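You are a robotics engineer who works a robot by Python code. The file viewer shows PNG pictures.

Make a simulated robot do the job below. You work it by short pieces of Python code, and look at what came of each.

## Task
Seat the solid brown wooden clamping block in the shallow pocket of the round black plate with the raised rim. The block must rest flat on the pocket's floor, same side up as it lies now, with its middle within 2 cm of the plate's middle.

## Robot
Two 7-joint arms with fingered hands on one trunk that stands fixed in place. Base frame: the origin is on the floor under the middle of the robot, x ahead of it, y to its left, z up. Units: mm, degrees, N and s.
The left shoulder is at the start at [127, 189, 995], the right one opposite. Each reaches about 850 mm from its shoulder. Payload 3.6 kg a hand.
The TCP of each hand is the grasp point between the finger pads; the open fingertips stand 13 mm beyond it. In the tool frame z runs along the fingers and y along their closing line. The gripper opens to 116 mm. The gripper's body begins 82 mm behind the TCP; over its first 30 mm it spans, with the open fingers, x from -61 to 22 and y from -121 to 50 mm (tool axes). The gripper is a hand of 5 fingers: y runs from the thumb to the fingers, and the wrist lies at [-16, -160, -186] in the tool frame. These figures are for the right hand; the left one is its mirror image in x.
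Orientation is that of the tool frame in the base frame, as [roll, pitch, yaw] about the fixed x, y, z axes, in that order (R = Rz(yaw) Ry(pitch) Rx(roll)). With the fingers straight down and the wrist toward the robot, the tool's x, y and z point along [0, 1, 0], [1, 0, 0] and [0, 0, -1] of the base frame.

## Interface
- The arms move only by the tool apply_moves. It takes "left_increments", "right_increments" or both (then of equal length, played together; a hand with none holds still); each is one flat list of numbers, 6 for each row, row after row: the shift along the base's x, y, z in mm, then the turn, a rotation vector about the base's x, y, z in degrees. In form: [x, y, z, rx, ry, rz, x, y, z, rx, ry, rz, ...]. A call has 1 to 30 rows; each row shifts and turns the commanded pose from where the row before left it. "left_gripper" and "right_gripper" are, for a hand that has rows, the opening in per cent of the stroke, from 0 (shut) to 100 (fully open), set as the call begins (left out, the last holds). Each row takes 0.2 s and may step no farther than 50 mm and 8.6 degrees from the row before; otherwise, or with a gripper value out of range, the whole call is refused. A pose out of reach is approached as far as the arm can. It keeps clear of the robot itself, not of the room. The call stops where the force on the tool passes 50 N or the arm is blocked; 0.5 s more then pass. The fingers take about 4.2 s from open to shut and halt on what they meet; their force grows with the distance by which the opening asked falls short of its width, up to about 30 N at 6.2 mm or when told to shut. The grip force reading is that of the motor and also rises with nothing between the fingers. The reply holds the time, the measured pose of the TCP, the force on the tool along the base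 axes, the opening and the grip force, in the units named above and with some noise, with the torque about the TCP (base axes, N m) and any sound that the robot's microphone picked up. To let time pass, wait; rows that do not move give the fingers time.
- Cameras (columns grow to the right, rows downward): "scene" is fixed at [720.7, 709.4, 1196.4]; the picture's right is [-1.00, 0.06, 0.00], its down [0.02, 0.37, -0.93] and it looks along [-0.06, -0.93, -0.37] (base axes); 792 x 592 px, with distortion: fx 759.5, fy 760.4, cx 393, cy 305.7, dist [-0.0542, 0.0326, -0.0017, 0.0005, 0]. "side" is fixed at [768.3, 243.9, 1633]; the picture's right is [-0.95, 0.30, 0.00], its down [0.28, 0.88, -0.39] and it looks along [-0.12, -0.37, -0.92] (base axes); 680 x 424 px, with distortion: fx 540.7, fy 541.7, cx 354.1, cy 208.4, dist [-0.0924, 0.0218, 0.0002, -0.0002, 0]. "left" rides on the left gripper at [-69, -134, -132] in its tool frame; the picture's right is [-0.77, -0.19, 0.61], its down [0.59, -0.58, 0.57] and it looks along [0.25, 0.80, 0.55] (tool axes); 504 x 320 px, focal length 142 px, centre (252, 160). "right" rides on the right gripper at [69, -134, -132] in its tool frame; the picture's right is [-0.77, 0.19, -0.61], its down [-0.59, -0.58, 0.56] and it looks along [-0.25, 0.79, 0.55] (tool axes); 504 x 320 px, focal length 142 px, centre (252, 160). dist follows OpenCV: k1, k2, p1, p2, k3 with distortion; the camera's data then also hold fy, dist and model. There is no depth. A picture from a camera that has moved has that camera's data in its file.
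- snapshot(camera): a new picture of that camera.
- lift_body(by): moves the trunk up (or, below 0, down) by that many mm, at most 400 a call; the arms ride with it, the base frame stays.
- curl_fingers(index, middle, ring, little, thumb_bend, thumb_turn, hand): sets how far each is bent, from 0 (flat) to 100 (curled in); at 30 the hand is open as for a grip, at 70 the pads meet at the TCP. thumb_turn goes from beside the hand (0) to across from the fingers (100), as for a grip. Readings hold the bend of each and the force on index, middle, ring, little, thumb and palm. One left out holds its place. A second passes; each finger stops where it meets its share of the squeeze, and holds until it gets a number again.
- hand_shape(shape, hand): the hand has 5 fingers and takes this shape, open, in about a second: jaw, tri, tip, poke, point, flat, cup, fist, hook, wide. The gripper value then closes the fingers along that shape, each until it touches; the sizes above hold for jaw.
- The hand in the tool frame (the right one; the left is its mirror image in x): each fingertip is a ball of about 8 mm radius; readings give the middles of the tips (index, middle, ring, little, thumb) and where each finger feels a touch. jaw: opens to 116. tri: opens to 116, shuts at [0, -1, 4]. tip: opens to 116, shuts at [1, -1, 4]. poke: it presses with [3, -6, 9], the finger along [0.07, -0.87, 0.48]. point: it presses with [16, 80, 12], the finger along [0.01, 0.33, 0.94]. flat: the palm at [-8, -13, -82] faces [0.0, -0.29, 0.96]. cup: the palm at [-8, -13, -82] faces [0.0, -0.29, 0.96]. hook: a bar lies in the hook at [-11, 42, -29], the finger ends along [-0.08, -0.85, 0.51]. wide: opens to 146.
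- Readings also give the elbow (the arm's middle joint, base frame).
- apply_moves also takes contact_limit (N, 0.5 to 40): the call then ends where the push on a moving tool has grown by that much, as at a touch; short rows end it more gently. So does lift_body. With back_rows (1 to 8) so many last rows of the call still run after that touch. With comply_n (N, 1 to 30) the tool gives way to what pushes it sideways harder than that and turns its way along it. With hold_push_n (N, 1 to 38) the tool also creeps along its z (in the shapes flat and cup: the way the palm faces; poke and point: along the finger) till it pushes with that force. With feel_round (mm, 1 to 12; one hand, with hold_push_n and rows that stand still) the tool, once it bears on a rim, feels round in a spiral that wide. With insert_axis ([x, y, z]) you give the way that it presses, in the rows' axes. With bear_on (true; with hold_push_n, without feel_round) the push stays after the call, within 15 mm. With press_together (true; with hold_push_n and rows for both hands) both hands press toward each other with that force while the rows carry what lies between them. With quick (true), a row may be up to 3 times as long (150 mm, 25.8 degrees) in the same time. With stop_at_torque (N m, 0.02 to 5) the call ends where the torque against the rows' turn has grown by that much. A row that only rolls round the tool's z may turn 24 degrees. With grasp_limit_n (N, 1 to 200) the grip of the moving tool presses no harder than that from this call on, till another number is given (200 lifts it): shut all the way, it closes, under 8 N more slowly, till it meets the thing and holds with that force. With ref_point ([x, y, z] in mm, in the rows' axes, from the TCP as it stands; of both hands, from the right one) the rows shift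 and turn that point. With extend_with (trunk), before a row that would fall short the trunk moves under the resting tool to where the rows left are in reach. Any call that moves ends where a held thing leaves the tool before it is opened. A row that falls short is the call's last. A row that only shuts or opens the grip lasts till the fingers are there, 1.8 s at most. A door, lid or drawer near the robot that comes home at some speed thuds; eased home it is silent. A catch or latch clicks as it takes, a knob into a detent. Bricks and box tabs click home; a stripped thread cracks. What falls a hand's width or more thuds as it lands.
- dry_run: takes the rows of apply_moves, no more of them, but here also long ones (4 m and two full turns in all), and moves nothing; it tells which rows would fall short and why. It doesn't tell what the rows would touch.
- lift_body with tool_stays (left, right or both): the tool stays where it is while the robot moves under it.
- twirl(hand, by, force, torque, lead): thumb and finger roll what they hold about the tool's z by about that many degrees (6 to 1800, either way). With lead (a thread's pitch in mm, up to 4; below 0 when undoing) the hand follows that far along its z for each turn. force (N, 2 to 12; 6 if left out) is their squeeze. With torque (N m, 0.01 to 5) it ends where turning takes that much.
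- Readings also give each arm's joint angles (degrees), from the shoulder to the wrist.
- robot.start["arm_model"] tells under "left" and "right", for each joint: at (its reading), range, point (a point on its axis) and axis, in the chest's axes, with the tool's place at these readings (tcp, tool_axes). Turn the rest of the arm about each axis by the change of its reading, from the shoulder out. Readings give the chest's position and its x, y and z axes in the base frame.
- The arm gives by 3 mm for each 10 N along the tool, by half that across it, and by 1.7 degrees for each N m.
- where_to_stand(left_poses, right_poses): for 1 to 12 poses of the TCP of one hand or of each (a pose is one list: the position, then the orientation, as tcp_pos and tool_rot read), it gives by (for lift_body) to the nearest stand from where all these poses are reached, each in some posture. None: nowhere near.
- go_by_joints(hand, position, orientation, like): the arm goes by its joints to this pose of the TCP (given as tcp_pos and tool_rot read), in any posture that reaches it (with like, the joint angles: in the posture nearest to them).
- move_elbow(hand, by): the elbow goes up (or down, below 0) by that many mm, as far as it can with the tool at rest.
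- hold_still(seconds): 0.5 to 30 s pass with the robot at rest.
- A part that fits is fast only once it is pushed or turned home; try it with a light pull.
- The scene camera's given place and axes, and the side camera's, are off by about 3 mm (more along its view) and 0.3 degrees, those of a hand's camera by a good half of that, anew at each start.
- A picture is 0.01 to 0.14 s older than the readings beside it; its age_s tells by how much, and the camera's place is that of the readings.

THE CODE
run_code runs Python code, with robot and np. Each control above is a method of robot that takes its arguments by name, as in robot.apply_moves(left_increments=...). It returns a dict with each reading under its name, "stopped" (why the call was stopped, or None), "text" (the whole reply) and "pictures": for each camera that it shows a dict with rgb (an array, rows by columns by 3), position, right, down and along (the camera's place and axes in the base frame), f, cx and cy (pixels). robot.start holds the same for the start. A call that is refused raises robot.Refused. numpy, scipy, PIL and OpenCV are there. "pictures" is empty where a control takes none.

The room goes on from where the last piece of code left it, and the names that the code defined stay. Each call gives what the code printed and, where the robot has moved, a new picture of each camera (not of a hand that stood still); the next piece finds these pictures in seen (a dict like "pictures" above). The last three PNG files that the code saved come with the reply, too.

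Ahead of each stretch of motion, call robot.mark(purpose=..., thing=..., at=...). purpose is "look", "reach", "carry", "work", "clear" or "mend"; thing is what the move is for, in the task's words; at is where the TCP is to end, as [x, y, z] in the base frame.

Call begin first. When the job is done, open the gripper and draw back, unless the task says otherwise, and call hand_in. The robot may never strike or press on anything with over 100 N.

Request:
begin()

```text
The code runs in /workdir/runs/start0.
time: 0.0
left_tcp_pos: [555.5, 223.2, 976.3]
left_tool_rot: [-179.9, 0.0, 89.9]
left_contact_force: [0.3, 0.3, -0.6]
left_wrist_torque: [0.02, -0.01, 0.02]
left_finger_gap: 115.8
left_grip_force: 0.0
left_shape: jaw
left_bend: [30.0, 30.0, 30.0, 30.0, 30.0, 98.0]
left_finger forces: [0.1, 0.1, 0.0, 0.1, 0.0, 0.1]
left_fingertips: [[-8.8, 65.7, 5.0], [10.8, 66.4, 4.0], [27.8, 66.1, -0.1], [44.4, 66.3, -20.0], [-0.1, -66.7, 4.9]]
left_joint angles: [67.4, 61.0, 1.8, 127.1, 58.8, -114.9, 45.8]
left_elbow: [339.5, 415.1, 938.8]
right_tcp_pos: [562.0, -202.4, 972.8]
right_tool_rot: [180.0, 0.0, 90.0]
right_contact_force: [0.0, 0.0, 0.1]
right_wrist_torque: [0.02, 0.01, -0.02]
right_finger_gap: 116.1
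right_grip_force: 0.0
right_shape: jaw
right_bend: [30.0, 30.0, 30.0, 30.0, 30.0, 98.0]
right_finger forces: [0.0, 0.0, 0.1, 0.0, 0.0, 0.1]
right_fingertips: [[9.1, 66.3, 3.7], [-10.6, 65.4, 4.8], [-27.5, 65.5, 0.1], [-44.0, 66.0, -20.3], [0.4, -66.9, 3.5]]
right_joint angles: [70.2, 59.1, -2.9, 126.9, 56.7, -114.9, 48.2]
right_elbow: [352.3, -402.7, 943.1]
trunk travel left (down, up): [-187.0, 575.0]
chest position: [86.7, -0.2, 993.7]
chest axes: [[0.9571, -0.0002, -0.2898], [0.0002, 1.0, 0.0], [0.2898, 0.0, 0.9571]]
at 0 s; pictures: scene, right, left, side
```

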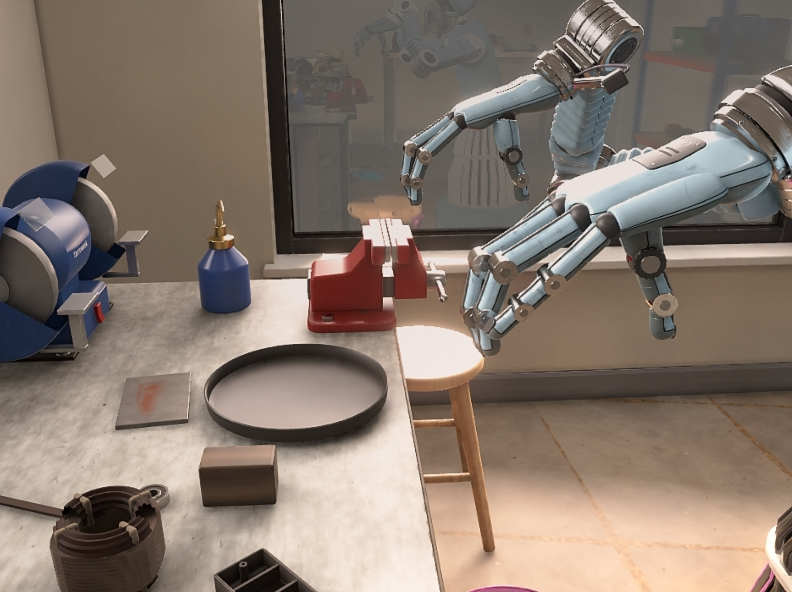

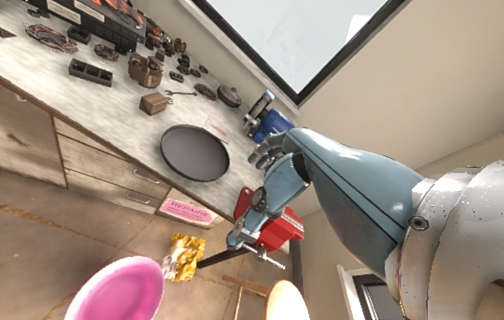

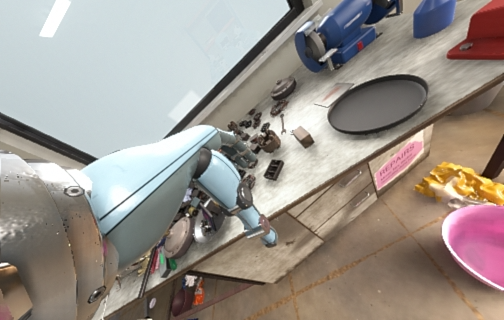

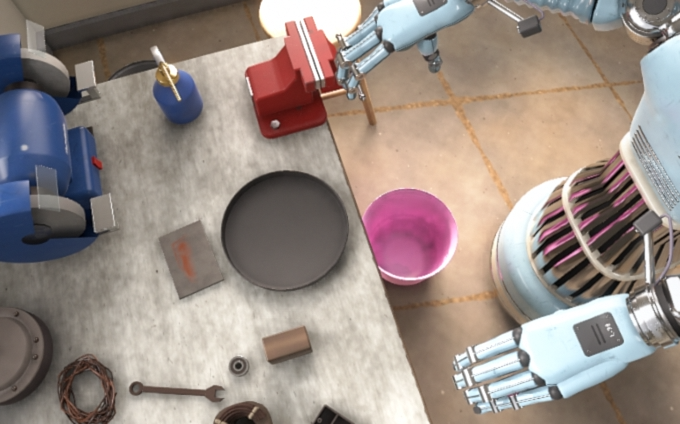

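```python
from PIL import Image
import cv2
S=robot.start
print(S.keys())
P=S['pictures']
for k,v in P.items():
    print(k,{a:b for a,b in v.items() if a!='rgb'})
def crop(pic,box,s,name):
    im=Image.fromarray(pic['rgb']).crop(box); im=im.resize((im.width*s,im.height*s),Image.BICUBIC); im.save(name)
crop(P['scene'],(180,425,300,525),8,'a.png')
crop(P['side'],(245,305,335,385),10,'b.png')
crop(P['scene'],(180,320,420,460),4,'c.png')
print(S['arm_model'])
```

```text
dict_keys(['stopped', 'text', 'time', 'left_tcp_pos', 'left_tool_rot', 'left_contact_force', 'left_wrist_torque', 'left_finger_gap', 'left_grip_force', 'left_shape', 'left_bend', 'left_finger forces', 'left_fingertips', 'left_joint angles', 'left_elbow', 'right_tcp_pos', 'right_tool_rot', 'right_contact_force', 'right_wrist_torque', 'right_finger_gap', 'right_grip_force', 'right_shape', 'right_bend', 'right_finger forces', 'right_fingertips', 'right_joint angles', 'right_elbow', 'trunk travel left (down, up)', 'chest position', 'chest axes', 'pictures', 'arm_model'])
scene {'position': array([ 720.7,  709.4, 1196.4]), 'right': array([-0.9979,  0.0649,  0.    ]), 'down': array([ 0.0243,  0.3737, -0.9272]), 'along': array([-0.0602, -0.9253, -0.3745]), 'f': 759.5, 'cx': 393.0, 'cy': 305.7, 'fy': 760.4, 'dist': array([-0.0542,  0.0326, -0.0017,  0.0005,  0.    ]), 'model': 'radial', 'age_s': 0.077}
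right {'position': array([ 428.6, -133.4, 1105.4]), 'right': array([ 0.1871, -0.7677,  0.6129]), 'down': array([-0.5766, -0.591 , -0.5642]), 'along': array([ 0.7953, -0.2478, -0.5532]), 'f': 142.0, 'cx': 252.0, 'cy': 160.0, 'age_s': 0.02}
left {'position': array([ 422.2,  154.1, 1108.2]), 'right': array([-0.1868, -0.7704, -0.6095]), 'down': array([-0.5787,  0.5877, -0.5655]), 'along': array([ 0.7938,  0.2472, -0.5556]), 'f': 142.0, 'cx': 252.0, 'cy': 160.0, 'age_s': 0.021}
side {'position': array([ 768.3,  243.9, 1633. ]), 'right': array([-0.9542,  0.2991,  0.    ]), 'down': array([ 0.276 ,  0.8805, -0.3854]), 'along': array([-0.1153, -0.3678, -0.9227]), 'f': 540.7, 'cx': 354.1, 'cy': 208.4, 'fy': 541.7, 'dist': array([-0.0924,  0.0218,  0.0002, -0.0002,  0.    ]), 'model': 'radial', 'age_s': 0.069}
{'left': {'at': [67.4, 60.99, 1.81, 127.13, 58.81, -114.88, 45.83], 'range': [[-66.0, 170.0], [-23.0, 147.0], [-147.0, 147.0], [2.0, 144.0], [-164.0, 164.0], [-115.0, 115.0], [-172.0, 172.0]], 'point': [[19.5, 124.6, 0.0], [38.1, 188.9, 11.9], [100.4, 258.5, 6.2], [256.6, 413.4, 19.2], [268.1, 366.3, 102.8], [246.1, 238.8, 249.9], [295.9, 238.8, 226.5]], 'axis': [[0.0001, -0.9553, -0.2955], [0.384, -0.2728, 0.8821], [-0.6663, -0.7433, 0.0601], [0.651, -0.6191, -0.4391], [0.1124, 0.6507, -0.7509], [-0.305, -0.6967, -0.6493], [-0.9052, 0.0002, 0.425]], 'slides': [False, False, False, False, False, False, False], 'tcp': [453.4, 222.6, 118.0], 'tool_axes': [[0.0002, 1.0, 0.0], [0.9571, -0.0002, 0.2899], [0.2899, 0.0, -0.9571]]}, 'right': {'at': [70.21, 59.13, -2.92, 126.94, 56.67, -114.93, 48.22], 'range': [[-66.0, 170.0], [-23.0, 147.0], [-147.0, 147.0], [2.0, 144.0], [-164.0, 164.0], [-115.0, 115.0], [-172.0, 172.0]], 'point': [[19.5, -124.6, 0.0], [38.4, -188.7, 12.7], [104.0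, -255.4, 8.7], [267.6, -402.1, 24.9], [278.9, -350.9, 106.2], [254.4, -218.4, 248.3], [304.2, -218.4, 224.9]], 'axis': [[-0.0001, -0.9553, 0.2955], [-0.3381, -0.2781, -0.8991], [0.6999, -0.7129, -0.0428], [-0.611, -0.6287, 0.481], [-0.125, 0.6766, 0.7257], [0.3174, -0.6657, 0.6754], [0.9051, 0.0002, -0.4252]], 'slides': [False, False, False, False, False, False, False], 'tcp': [461.6, -202.2, 116.3], 'tool_axes': [[-0.0006, 1.0, -0.0007], [0.9571, 0.0007, 0.2897], [0.2897, -0.0005, -0.9571]]}}
at 0 s; pictures: a.png, b.png, c.png
```

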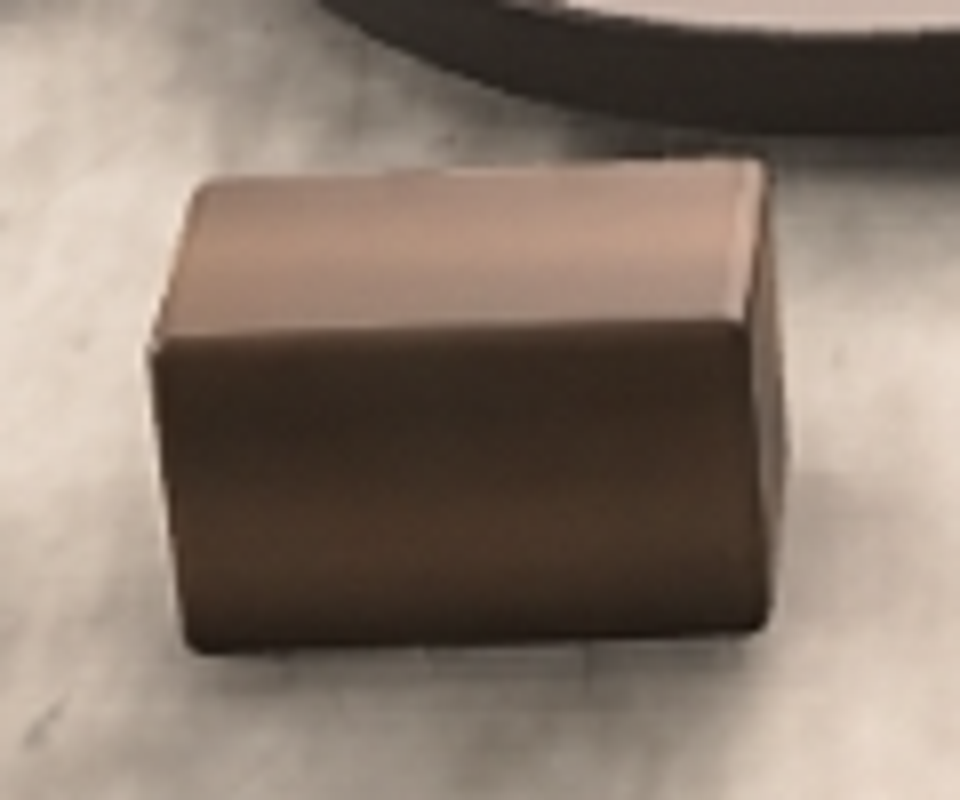

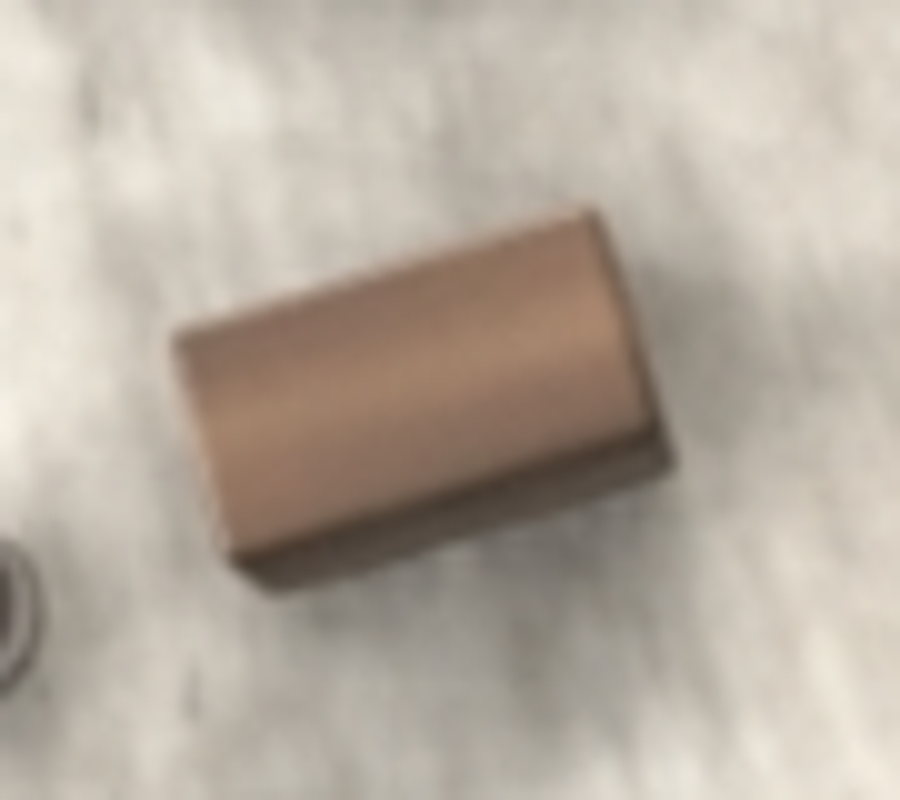

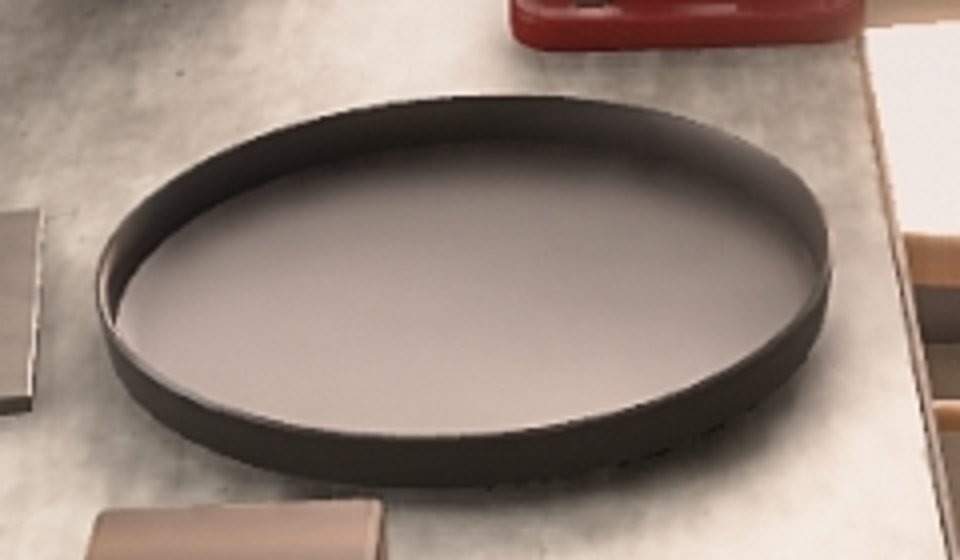

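```python
def ray(pic,u,v):
    K=np.array([[pic['f'],0,pic['cx']],[0,pic.get('fy',pic['f']),pic['cy']],[0,0,1.]])
    d=pic.get('dist',np.zeros(5))
    x,y=cv2.undistortPoints(np.array([[[u,v]]],float),K,np.array(d,float))[0,0]
    r=pic['right']*x+pic['down']*y+pic['along']
    return np.array(pic['position'],float),r/np.linalg.norm(r)
def proj(pic,p):
    p=np.atleast_2d(p)-pic['position']
    c=np.stack([p@pic['right'],p@pic['down'],p@pic['along']],1)
    K=np.array([[pic['f'],0,pic['cx']],[0,pic.get('fy',pic['f']),pic['cy']],[0,0,1.]])
    return cv2.projectPoints(c,np.zeros(3),np.zeros(3),K,np.array(pic.get('dist',np.zeros(5)),float))[0][:,0]
def tri(*rs):
    A=np.zeros((3,3));b=np.zeros(3)
    for o,d in rs:
        M=np.eye(3)-np.outer(d,d);A+=M;b+=M@o
    p=np.linalg.solve(A,b)
    return p,[np.linalg.norm(np.cross(p-o,d)) for o,d in rs]
def onz(pic,u,v,z):
    o,d=ray(pic,u,v);return o+d*(z-o[2])/d[2]
np.set_printoptions(precision=1,suppress=True)
sc=[(200,182),(765,158),(153,343),(747,318),(190,655),(768,630)]
sd=[(172,335),(592,205),(230,555),(652,420),(270,597),(678,468)]
for a,b in zip(sc,sd):
    print(tri(ray(P['scene'],180+a[0]/8-.5,425+a[1]/8-.5),ray(P['side'],245+b[0]/10-.5,305+b[1]/10-.5)))
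crop(P['side'],(210,160,360,300),6,'a.png')
crop(P['side'],(180,290,440,424),4,'b.png')
crop(P['scene'],(0,420,460,592),3,'c.png')
```

```text
(array([862.8,  73.2, 796.1]), [np.float64(0.7682974845669966), np.float64(0.7682974845670354)])
(array([795.1,  73.1, 797. ]), [np.float64(1.2342779499515766), np.float64(1.2342779499514158)])
(array([862.4, 108. , 796.5]), [np.float64(0.6772804424598079), np.float64(0.6772804424599651)])
(array([794.9, 107.4, 796.9]), [np.float64(1.5347976345596), np.float64(1.5347976345596503)])
(array([862.5, 109.2, 753.5]), [np.float64(0.9749274680970144), np.float64(0.9749274680970864)])
(array([794.7, 109. , 754.1]), [np.float64(1.2602081132651473), np.float64(1.260208113265188)])
at 0 s; pictures: a.png, b.png, c.png
```

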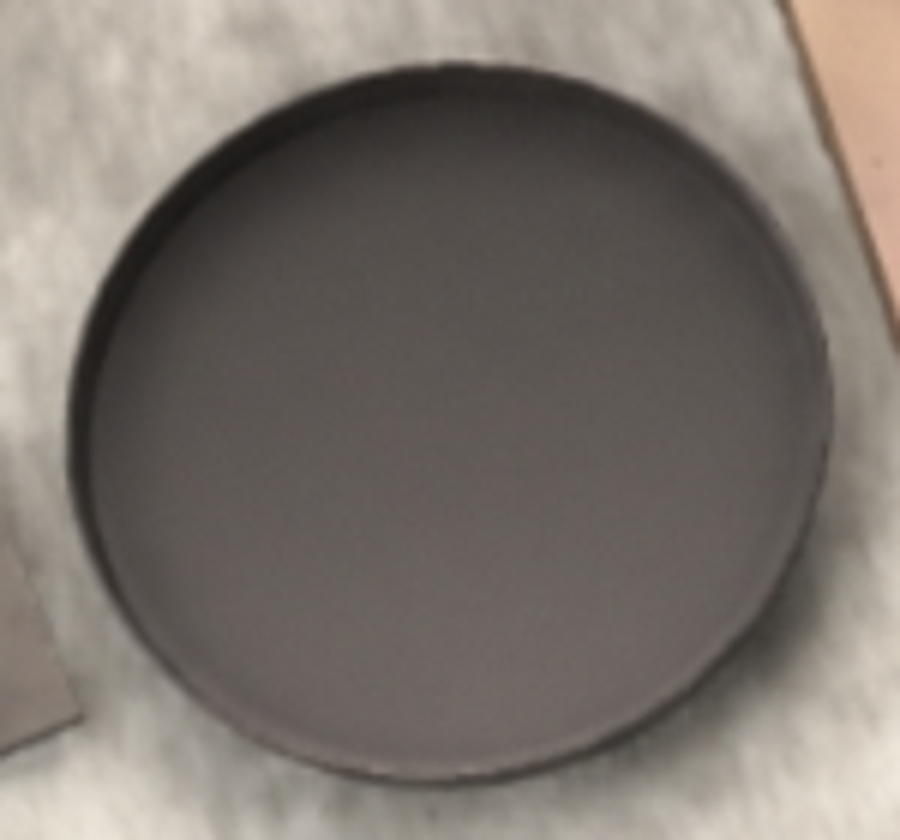

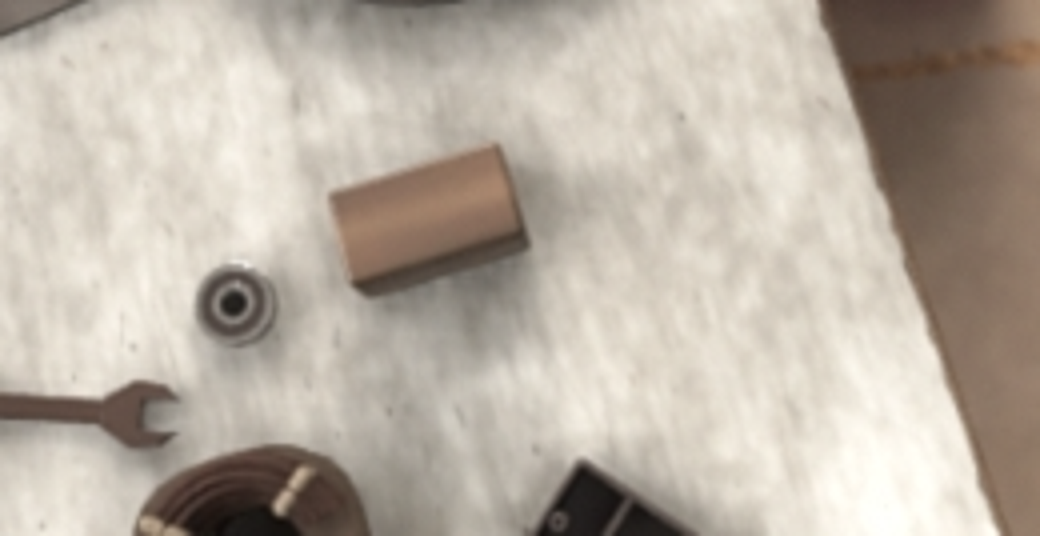

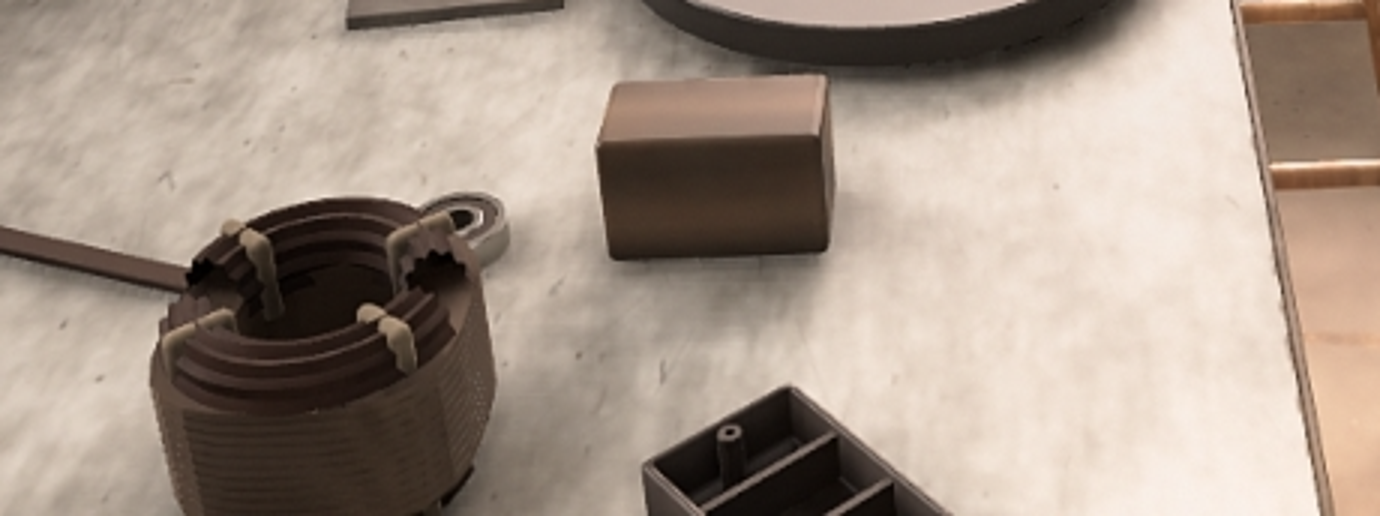

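```python
from scipy.optimize import least_squares
from scipy.spatial.transform import Rotation as Rot
sdp=np.array([(460,62),(300,96),(170,190),(90,320),(67,440),(100,580),(200,710),(300,762),(430,780),(590,745),(720,650),(800,530),(832,400),(800,265),(700,142),(580,78)])/6+[209.5,159.5]
scp=np.array([(510,95),(350,112),(200,165),(115,230),(97,285),(125,355),(200,402),(300,428),(420,437),(580,420),(700,384),(790,325),(830,255),(790,175),(700,126),(600,101)])/4+[179.5,319.5]
def res(q):
    r=[]
    for pic,pts in((P['side'],sdp),(P['scene'],scp)):
        for u,v in pts:
            p=onz(pic,u,v,q[2]);r.append(np.hypot(*(p[:2]-q[:2]))-q[3])
    return r
f=least_squares(res,[780,-90,775,105]);print(f.x,f.fun)
for pic,pts in((P['side'],sdp),(P['scene'],scp)):
    pp=np.array([onz(pic,u,v,f.x[2]) for u,v in pts])
    print(least_squares(lambda q:np.hypot(*(pp[:,:2]-q[:2]).T)-q[2],[780,-90,105]).x)
# floor far edge, outer near bottom edge
for z in (750,753,756,759,762):
    print(z,onz(P['scene'],179.5+510/4,319.5+142/4,z),onz(P['scene'],179.5+440/4,319.5+487/4,z))
print('bearing',tri(ray(P['scene'],155,420+213/3),ray(P['side'],180+234/4,290+303/4)))
print('tray corner',tri(ray(P['scene'],790/3,420+387/3),ray(P['side'],180+583/4,290+460/4)))
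print('stator tie',tri(ray(P['scene'],440/3,420+220/3),ray(P['side'],180+305/4,290+472/4)))
print('stator tie',tri(ray(P['scene'],235/3,420+225/3),ray(P['side'],180+150/4,290+522/4)))
print('edge',onz(P['side'],385,290,753),onz(P['side'],430,424,753),onz(P['side'],330,130,753))
print('vise',tri(ray(P['scene'],391,247),ray(P['side'],320,87)))
crop(P['right'],(20,0,260,200),5,'a.png')
crop(P['left'],(220,50,440,200),5,'b.png')
```

```text
[ 784.5 -101.9  773.4  108.2] [ 0.   0.5 -0.2 -0.4  0.3  0.1  1.7  1.6  0.5 -0.2 -1.8 -1.4  0.6  0.1
 -0.5  0.1  0.8 -0.9 -1.9 -0.3 -0.8  0.4  0.5 -0.3 -0.7 -0.8  0.4  0.3
  1.1  0.1 -0.2  1.1]
[ 785.1 -101.8  108.3]
[ 784.  -101.9  108.2]
750 [ 776.7 -223.4  750. ] [787.3  -7.  750. ]
753 [ 776.3 -217.1  753. ] [786.9  -2.2 753. ]
756 [ 775.9 -210.9  756. ] [786.4   2.6 756. ]
759 [ 775.6 -204.6  759. ] [786.    7.4 759. ]
762 [ 775.2 -198.3  762. ] [785.5  12.3 762. ]
bearing (array([910.3,  97.8, 764.6]), [np.float64(2.327910722323025), np.float64(2.3279107223230233)])
tray corner (array([797. , 195.1, 771.6]), [np.float64(1.0060288578174499), np.float64(1.0060288578173753)])
stator tie (array([892.9, 172.2, 815.1]), [np.float64(0.5507036141436668), np.float64(0.5507036141437209)])
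stator tie (array([949.9, 172.8, 815.9]), [np.float64(1.1151914409824892), np.float64(1.1151914409827681)])
edge [653.2  48.6 753. ] [654.2 269.2 753. ] [ 653.9 -272.7  753. ]
vise (array([ 661. , -282.4,  881.3]), [np.float64(2.0813052895445323), np.float64(2.0813052895445505)])
at 0 s; pictures: a.png, b.png
```

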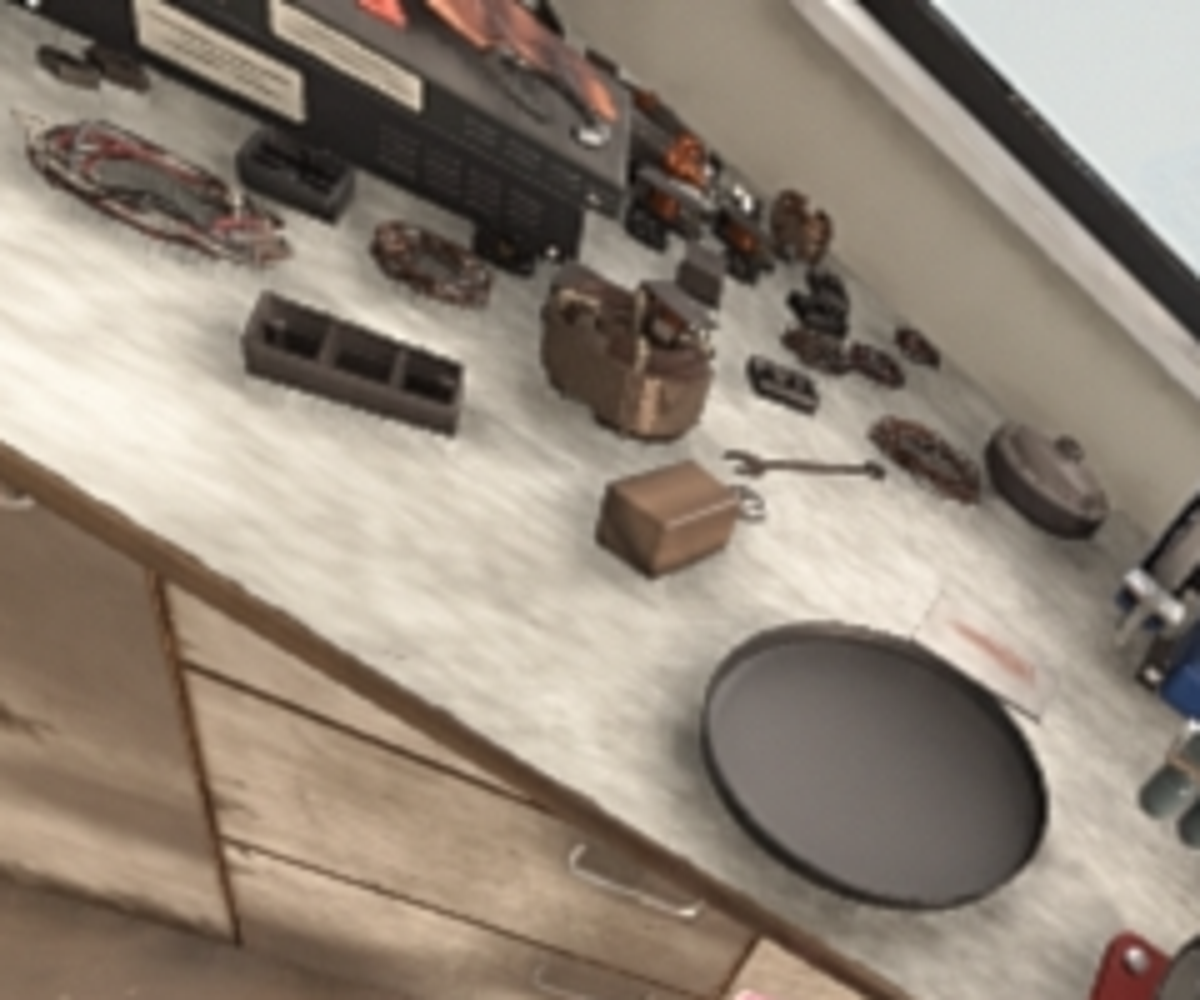

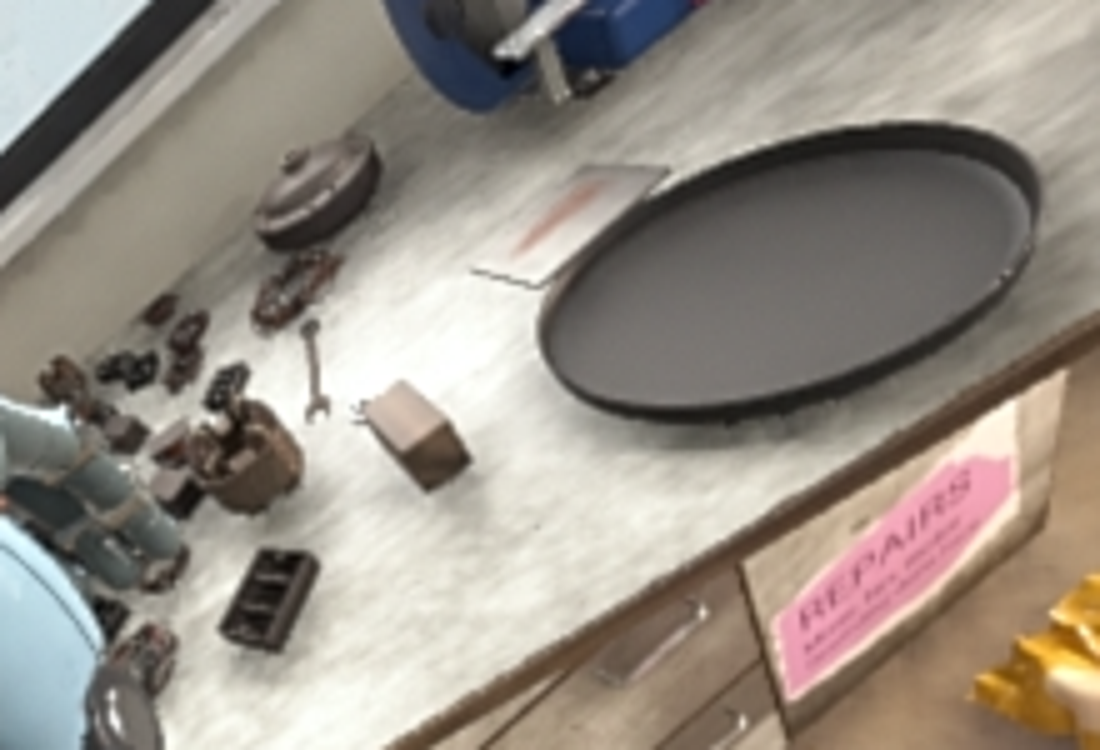

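```python
B=np.array([828.8,90.6,783.]);C=np.array([784.5,-101.9,788.])
p0=np.array(S['left_tcp_pos'])
wp=[p0,B+[0,0,70],B,B+[0,0,60],C+[0,0,55],C,C+[0,0,80],C+[-130,150,170]]
rows=[]
for a,b in zip(wp,wp[1:]): rows+=list(b-a)+[0,0,0]
print(robot.dry_run(left_increments=[float(x) for x in rows])['text'])
print(robot.where_to_stand(left_poses=[list(map(float,B))+[180,0,90],list(map(float,C))+[180,0,90]])['text'])
for u,v in [(495,350),(150,370),(350,200)]:
    print(onz(P['scene'],u/3,420+v/3,805))
print(tri(ray(P['left'],219.5+400/5,49.5+380/5),ray(P['right'],19.5+738/5,-.5+495/5)),tri(ray(P['left'],219.5+447/5,49.5+420/5),ray(P['right'],19.5+665/5,-.5+525/5)))
```

```text
every row is in reach
left fingertips at the last pose, as now bent (base frame): [[720.0, 39.0, 953.0], [720.0, 58.0, 953.0], [720.0, 76.0, 958.0], [720.0, 92.0, 978.0], [587.0, 48.0, 954.0]]
by: -100.0
[869.1 216.6 805. ]
[957.8 220.3 805. ]
[925.4 146.9 805. ]
(array([852.2,  78.4, 800.1]), [np.float64(1.0347002859555279), np.float64(1.034700285955232)]) (array([789.9,  77.8, 797.6]), [np.float64(1.3856731849448787), np.float64(1.3856731849449198)])
at 0 s; pictures: scene, side
```

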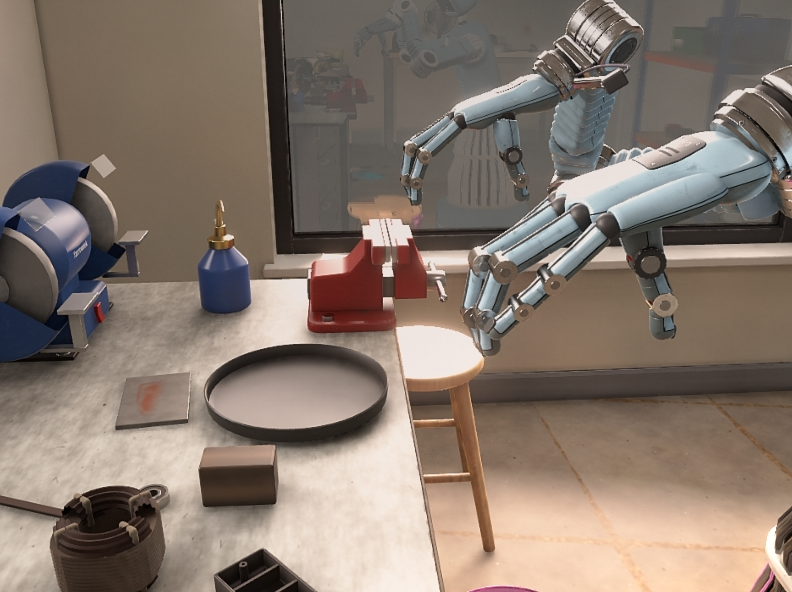

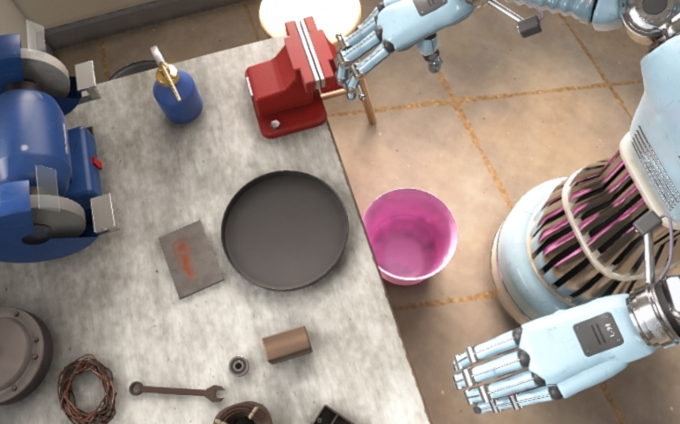

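```python
def bez(ctrl,n,rot=(0,0,0)):
    ctrl=np.array(ctrl,float)
    def pt(t):
        c=ctrl.copy()
        while len(c)>1:c=c[:-1]*(1-t)+c[1:]*t
        return c[0]
    T=np.linspace(0,1,300);Q=np.array([pt(t) for t in T])
    L=np.r_[0,np.cumsum(np.linalg.norm(np.diff(Q,axis=0),axis=1))]
    s=(1-np.cos(np.linspace(0,np.pi,n+1)))/2
    W=np.stack([np.interp(s*L[-1],L,Q[:,i]) for i in range(3)],1)
    return [float(x) for x in np.c_[np.diff(W,axis=0),np.outer(np.diff(s),rot)].ravel()]
A=B+[0,0,50]
robot.mark(purpose='reach',thing='brown wooden clamping block',at=[float(x) for x in B])
r=robot.hand_shape(shape='tri',hand='left')
p0=np.array(r['left_tcp_pos'])
r=robot.apply_moves(left_increments=bez([p0,p0+[150,-110,0],A+[0,0,90],A],13),left_gripper=86)
print(r['text'])
```

```text
time: 4.1
left_tcp_pos: [830.3, 88.5, 831.0]
left_tool_rot: [-179.8, 0.0, 89.9]
left_contact_force: [0.8, -0.5, 0.1]
left_wrist_torque: [-0.02, 0.0, -0.01]
left_finger_gap: 99.4
left_grip_force: 0.1
left_shape: tri
left_bend: [36.0, 36.0, 95.0, 96.0, 34.0, 98.0]
left_finger forces: [0.0, 0.0, 0.1, 0.0, 0.0, 0.0]
left_fingertips: [[-9.0, 57.2, 5.0], [9.8, 58.7, 3.7], [24.7, -27.2, -50.6], [36.3, -29.1, -59.5], [0.0, -57.9, 3.7]]
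left_joint angles: [88.4, 34.0, -40.1, 61.3, 35.5, -68.5, 38.4]
left_elbow: [430.5, 252.3, 946.5]
right_tcp_pos: [562.1, -202.2, 973.0]
right_tool_rot: [-179.9, 0.0, 90.0]
right_contact_force: [-0.2, 0.3, 0.1]
right_wrist_torque: [0.03, -0.02, 0.01]
right_finger_gap: 116.1
right_grip_force: 0.1
right_shape: jaw
right_bend: [30.0, 30.0, 30.0, 30.0, 30.0, 98.0]
right_finger forces: [0.0, 0.0, 0.0, 0.0, 0.0, 0.0]
right_fingertips: [[9.1, 66.3, 3.7], [-10.6, 65.4, 4.8], [-27.5, 65.5, 0.1], [-44.0, 66.0, -20.3], [0.4, -66.9, 3.5]]
right_joint angles: [70.5, 59.1, -2.9, 126.9, 56.8, -115.1, 48.3]
right_elbow: [352.3, -402.7, 943.1]
left joints allow a turn about the tool's z of: [40.0, -40.0]
trunk travel left (down, up): [-187.0, 575.0]
chest position: [87.7, -1.0, 993.9]
chest axes: [[0.9568, 0.0001, -0.2907], [-0.0001, 1.0, 0.0001], [0.2907, -0.0001, 0.9568]]
at 4 s; pictures: scene, left, side
```

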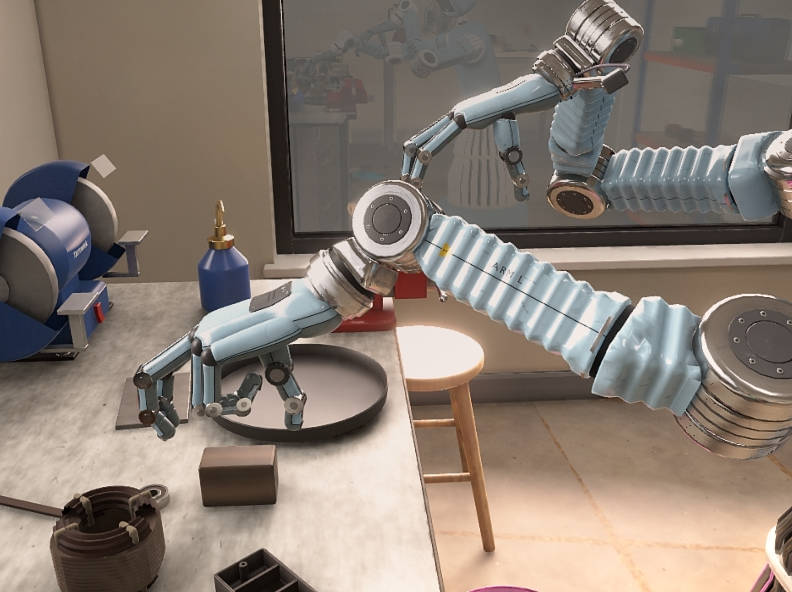

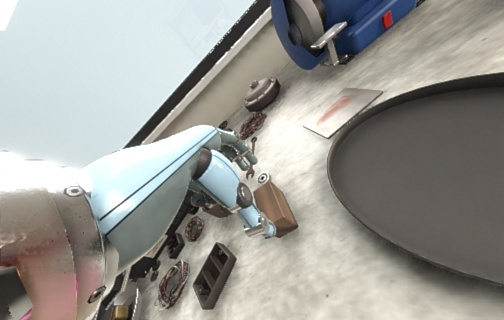

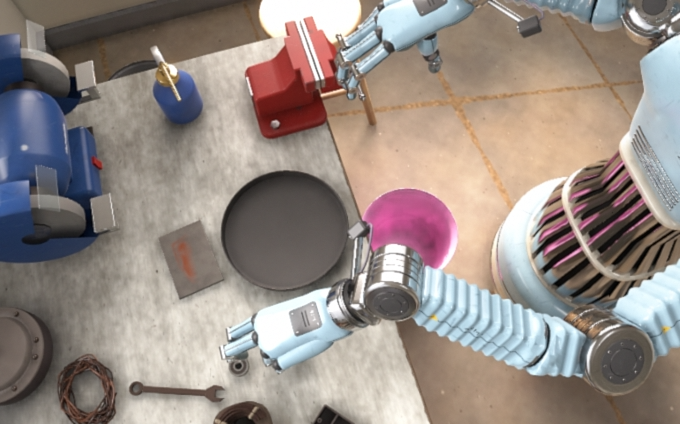

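```python
from PIL import ImageDraw
def tipsb(r):
    R=Rot.from_euler('xyz',r['left_tool_rot'],degrees=True).as_matrix()
    return np.array(r['left_fingertips'])@R.T+r['left_tcp_pos']
def over(pic,box,s,name,pts):
    im=Image.fromarray(pic['rgb']).crop(box); im=im.resize((im.width*s,im.height*s),Image.BICUBIC)
    d=ImageDraw.Draw(im)
    for col,pp in pts:
        for u,v in proj(pic,pp):
            x=(u+.5-box[0])*s;y=(v+.5-box[1])*s
            d.ellipse([x-3,y-3,x+3,y+3],fill=col)
    im.save(name)
cor=np.array([[x,y,z] for x in(795,862.6) for y in(73.1,108) for z in(753.5,796.7)])
T=tipsb(r);print(T)
over(seen['scene'],(110,320,340,520),5,'a.png',[('red',cor),('lime',T)])
over(seen['left'],(200,120,330,250),8,'b.png',[('red',cor),('lime',T)])
over(seen['side'],(200,280,340,400),7,'c.png',[('red',cor),('lime',T)])
print(onz(seen['scene'],212,416,850),onz(seen['scene'],200,416,850))
```

```text
[[887.5  79.4 825.8]
 [889.   98.2 827.1]
 [803.3 113.2 881.7]
 [801.5 124.9 890.6]
 [772.4  88.6 827.5]]
[844.6 107.1 850. ] [855.4 106.5 850. ]
at 4 s; pictures: a.png, b.png, c.png
```

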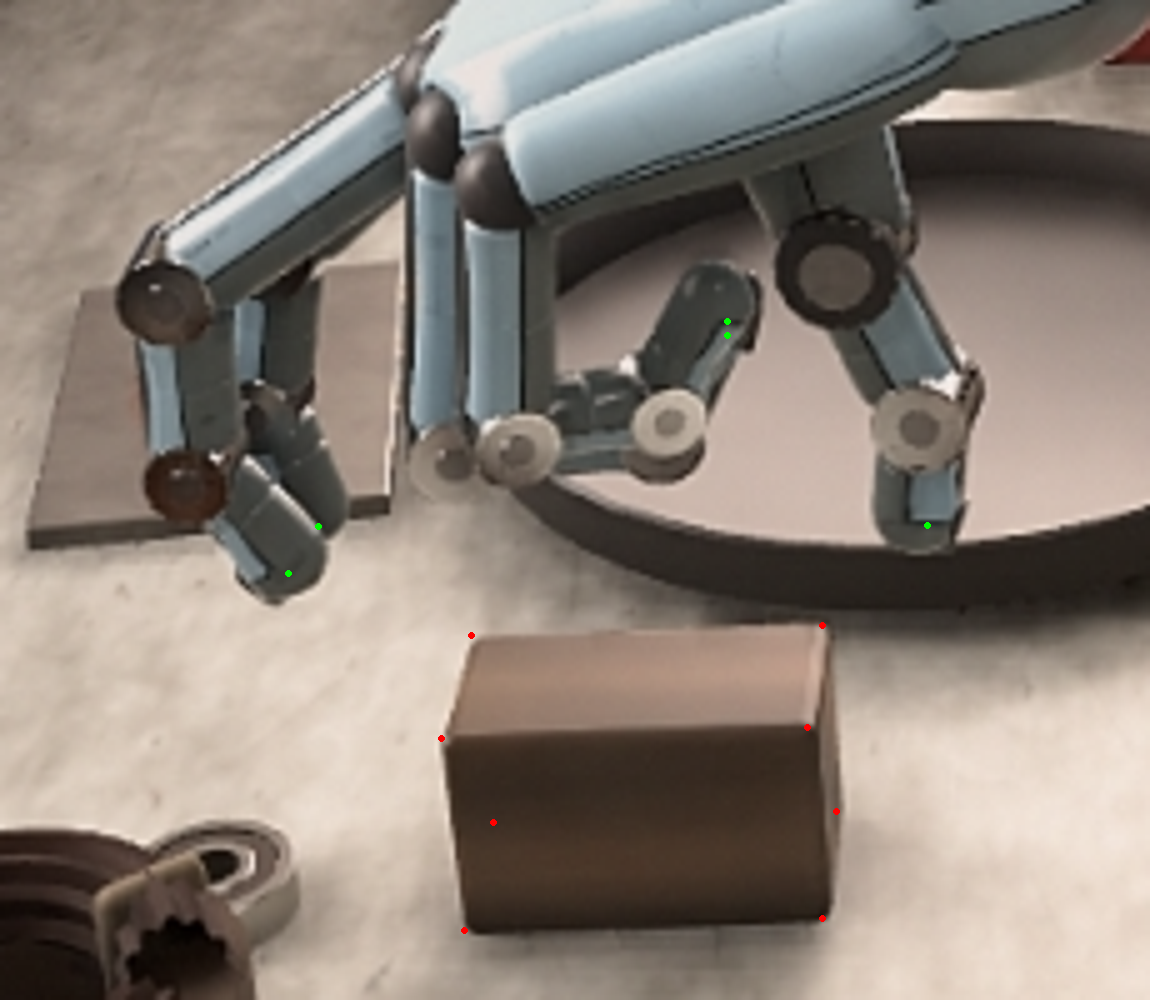

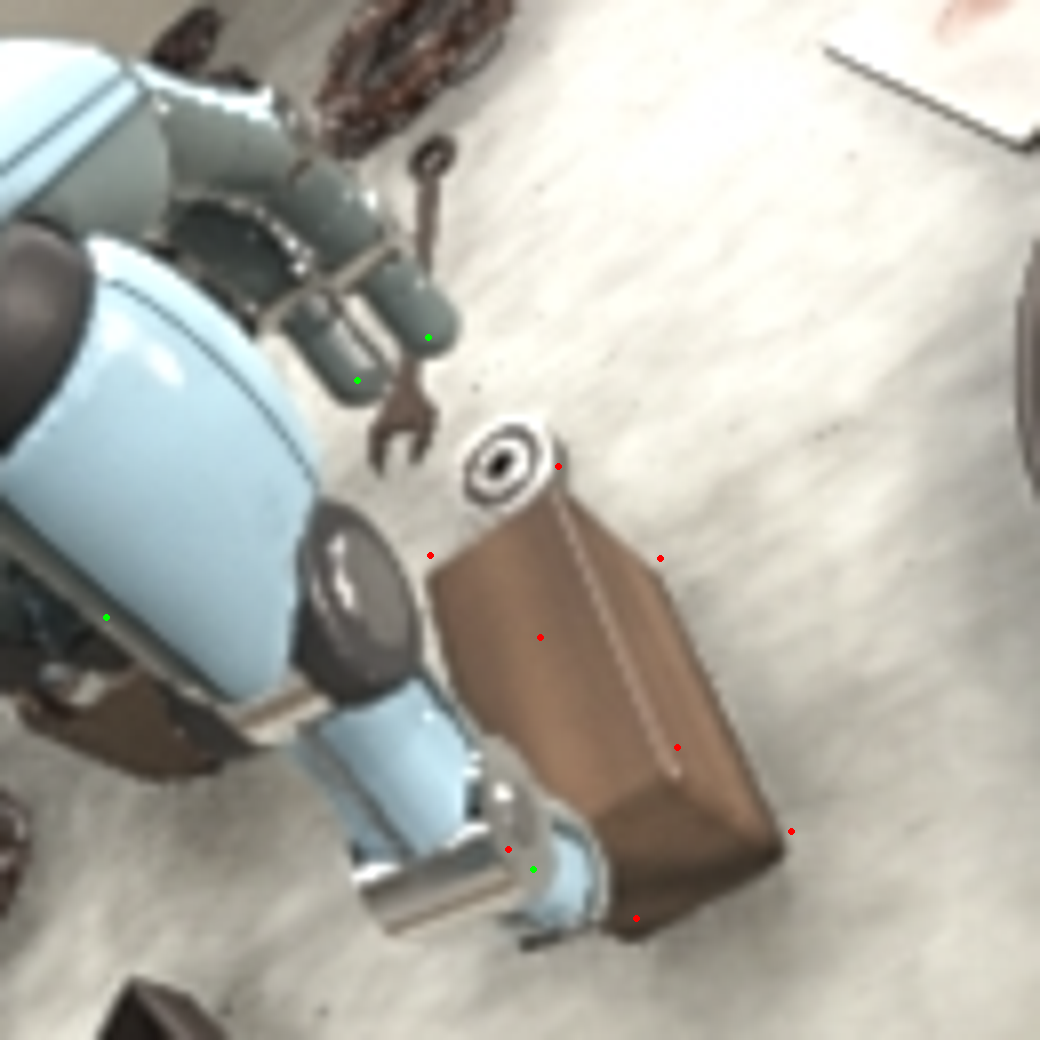

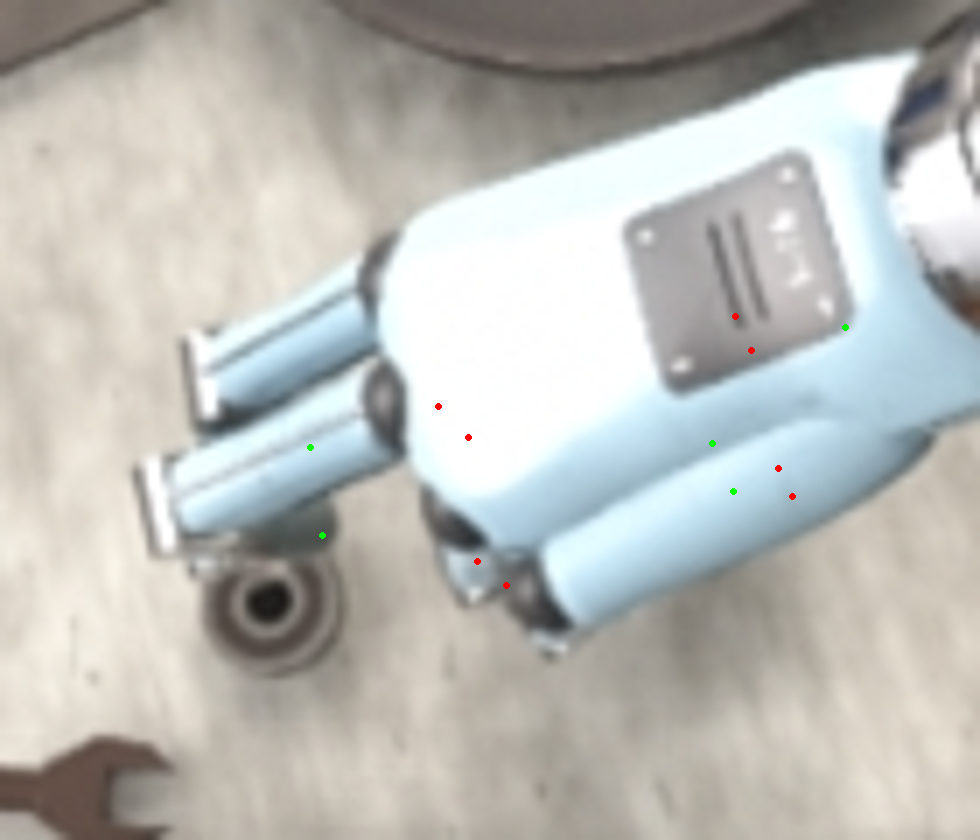

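```python
s=robot.snapshot(camera='left');print(s['text'][:400]);L=s['pictures']['left'];print(L['position'],seen['left']['position'])
lp=[(558,490),(677,775),(427,575),None,None,(630,945)]
for a,b,c in zip(sc,sd,lp):
    if c: print(tri(ray(P['scene'],180+a[0]/8-.5,425+a[1]/8-.5),ray(P['side'],245+b[0]/10-.5,305+b[1]/10-.5),ray(seen['left'],199.5+c[0]/8,119.5+c[1]/8)))
over(L,(200,120,330,250),8,'b.png',[('red',cor)])
```

```text
taken
[695.9  19.  963.8] [695.9  19.  963.8]
(array([861.7,  74.4, 795.6]), [np.float64(1.1539179112447038), np.float64(2.2399314058778756), np.float64(3.035740774818335)])
(array([793.9,  74. , 796.7]), [np.float64(0.8156179428665237), np.float64(2.5874359318001), np.float64(2.8293792741762323)])
(array([861.4, 109.2, 796.5]), [np.float64(0.7067116488141533), np.float64(1.987418064222695), np.float64(2.459396539753736)])
(array([793.5, 109.9, 754.3]), [np.float64(0.5041291107537993), np.float64(2.5294869626149823), np.float64(2.523708737386475)])
at 4 s; pictures: b.png
```

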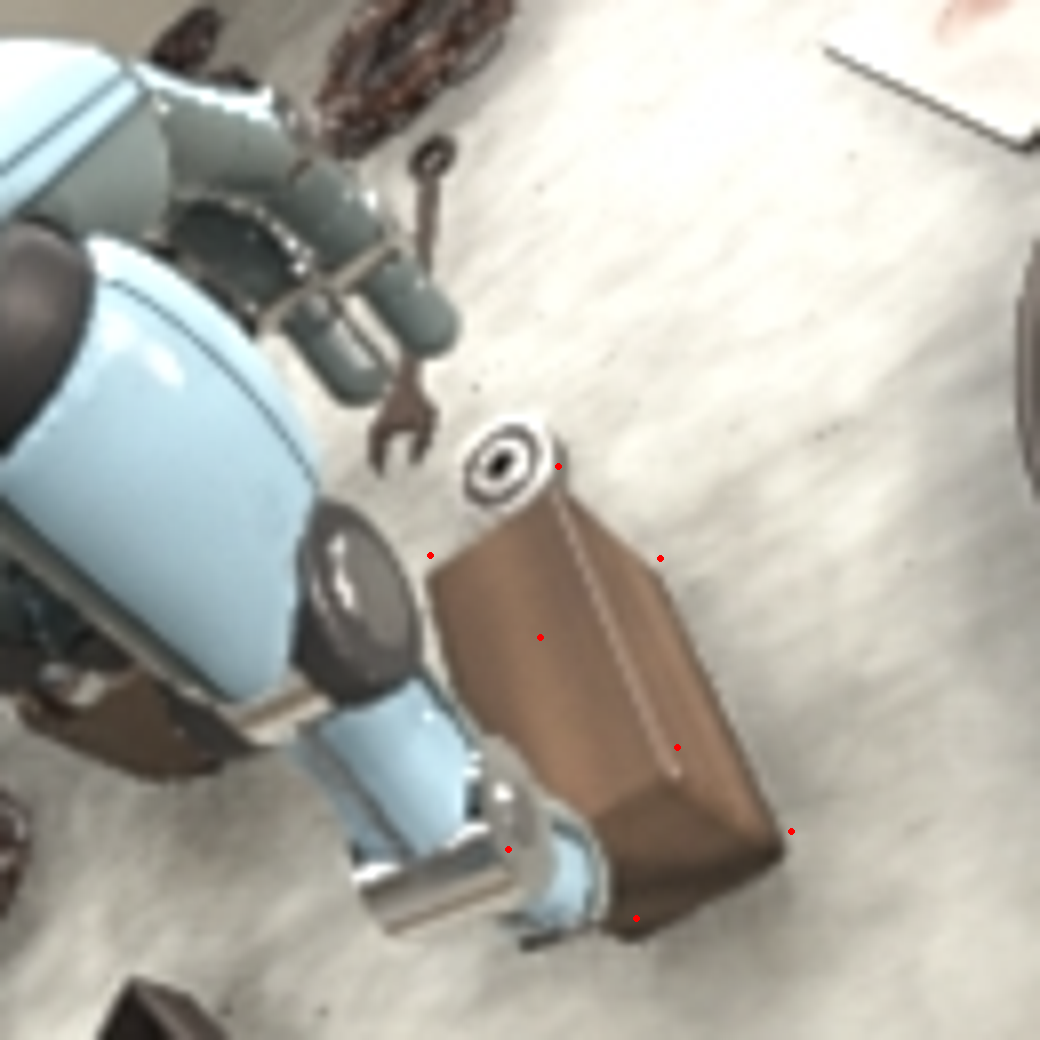

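```python
G=np.array([827.5,91.3,782.5])
robot.mark(purpose='reach',thing='brown wooden clamping block',at=[float(x) for x in G])
p=np.array([830.1,88.5,831.3])
r=robot.apply_moves(left_increments=bez([p,G+[0,0,30],G],6))
print(r['text'][:600],r['stopped'])
```

```text
time: 5.7
left_tcp_pos: [826.3, 93.4, 782.9]
left_tool_rot: [-179.9, 0.0, 89.9]
left_contact_force: [-0.3, 0.0, 0.0]
left_wrist_torque: [0.01, 0.01, 0.02]
left_finger_gap: 99.4
left_grip_force: 0.1
left_shape: tri
left_bend: [36.0, 36.0, 95.0, 96.0, 34.0, 98.0]
left_finger forces: [0.0, 0.0, 0.0, 0.1, 0.0, 0.0]
left_fingertips: [[-9.0, 57.2, 5.0], [9.8, 58.7, 3.7], [24.7, -27.2, -50.6], [36.3, -29.1, -59.5], [0.0, -57.9, 3.7]]
left_joint angles: [83.1, 33.7, -40.7, 63.1, 32.5, -65.0, 40.4]
left_elbow: [424.4, 257.7, 916.9]
right_tcp_pos: [562.1, -202.2, 973.0]
right_tool_rot: [-179.9, 0.0, 90. None
at 6 s; pictures: scene, left, side
```

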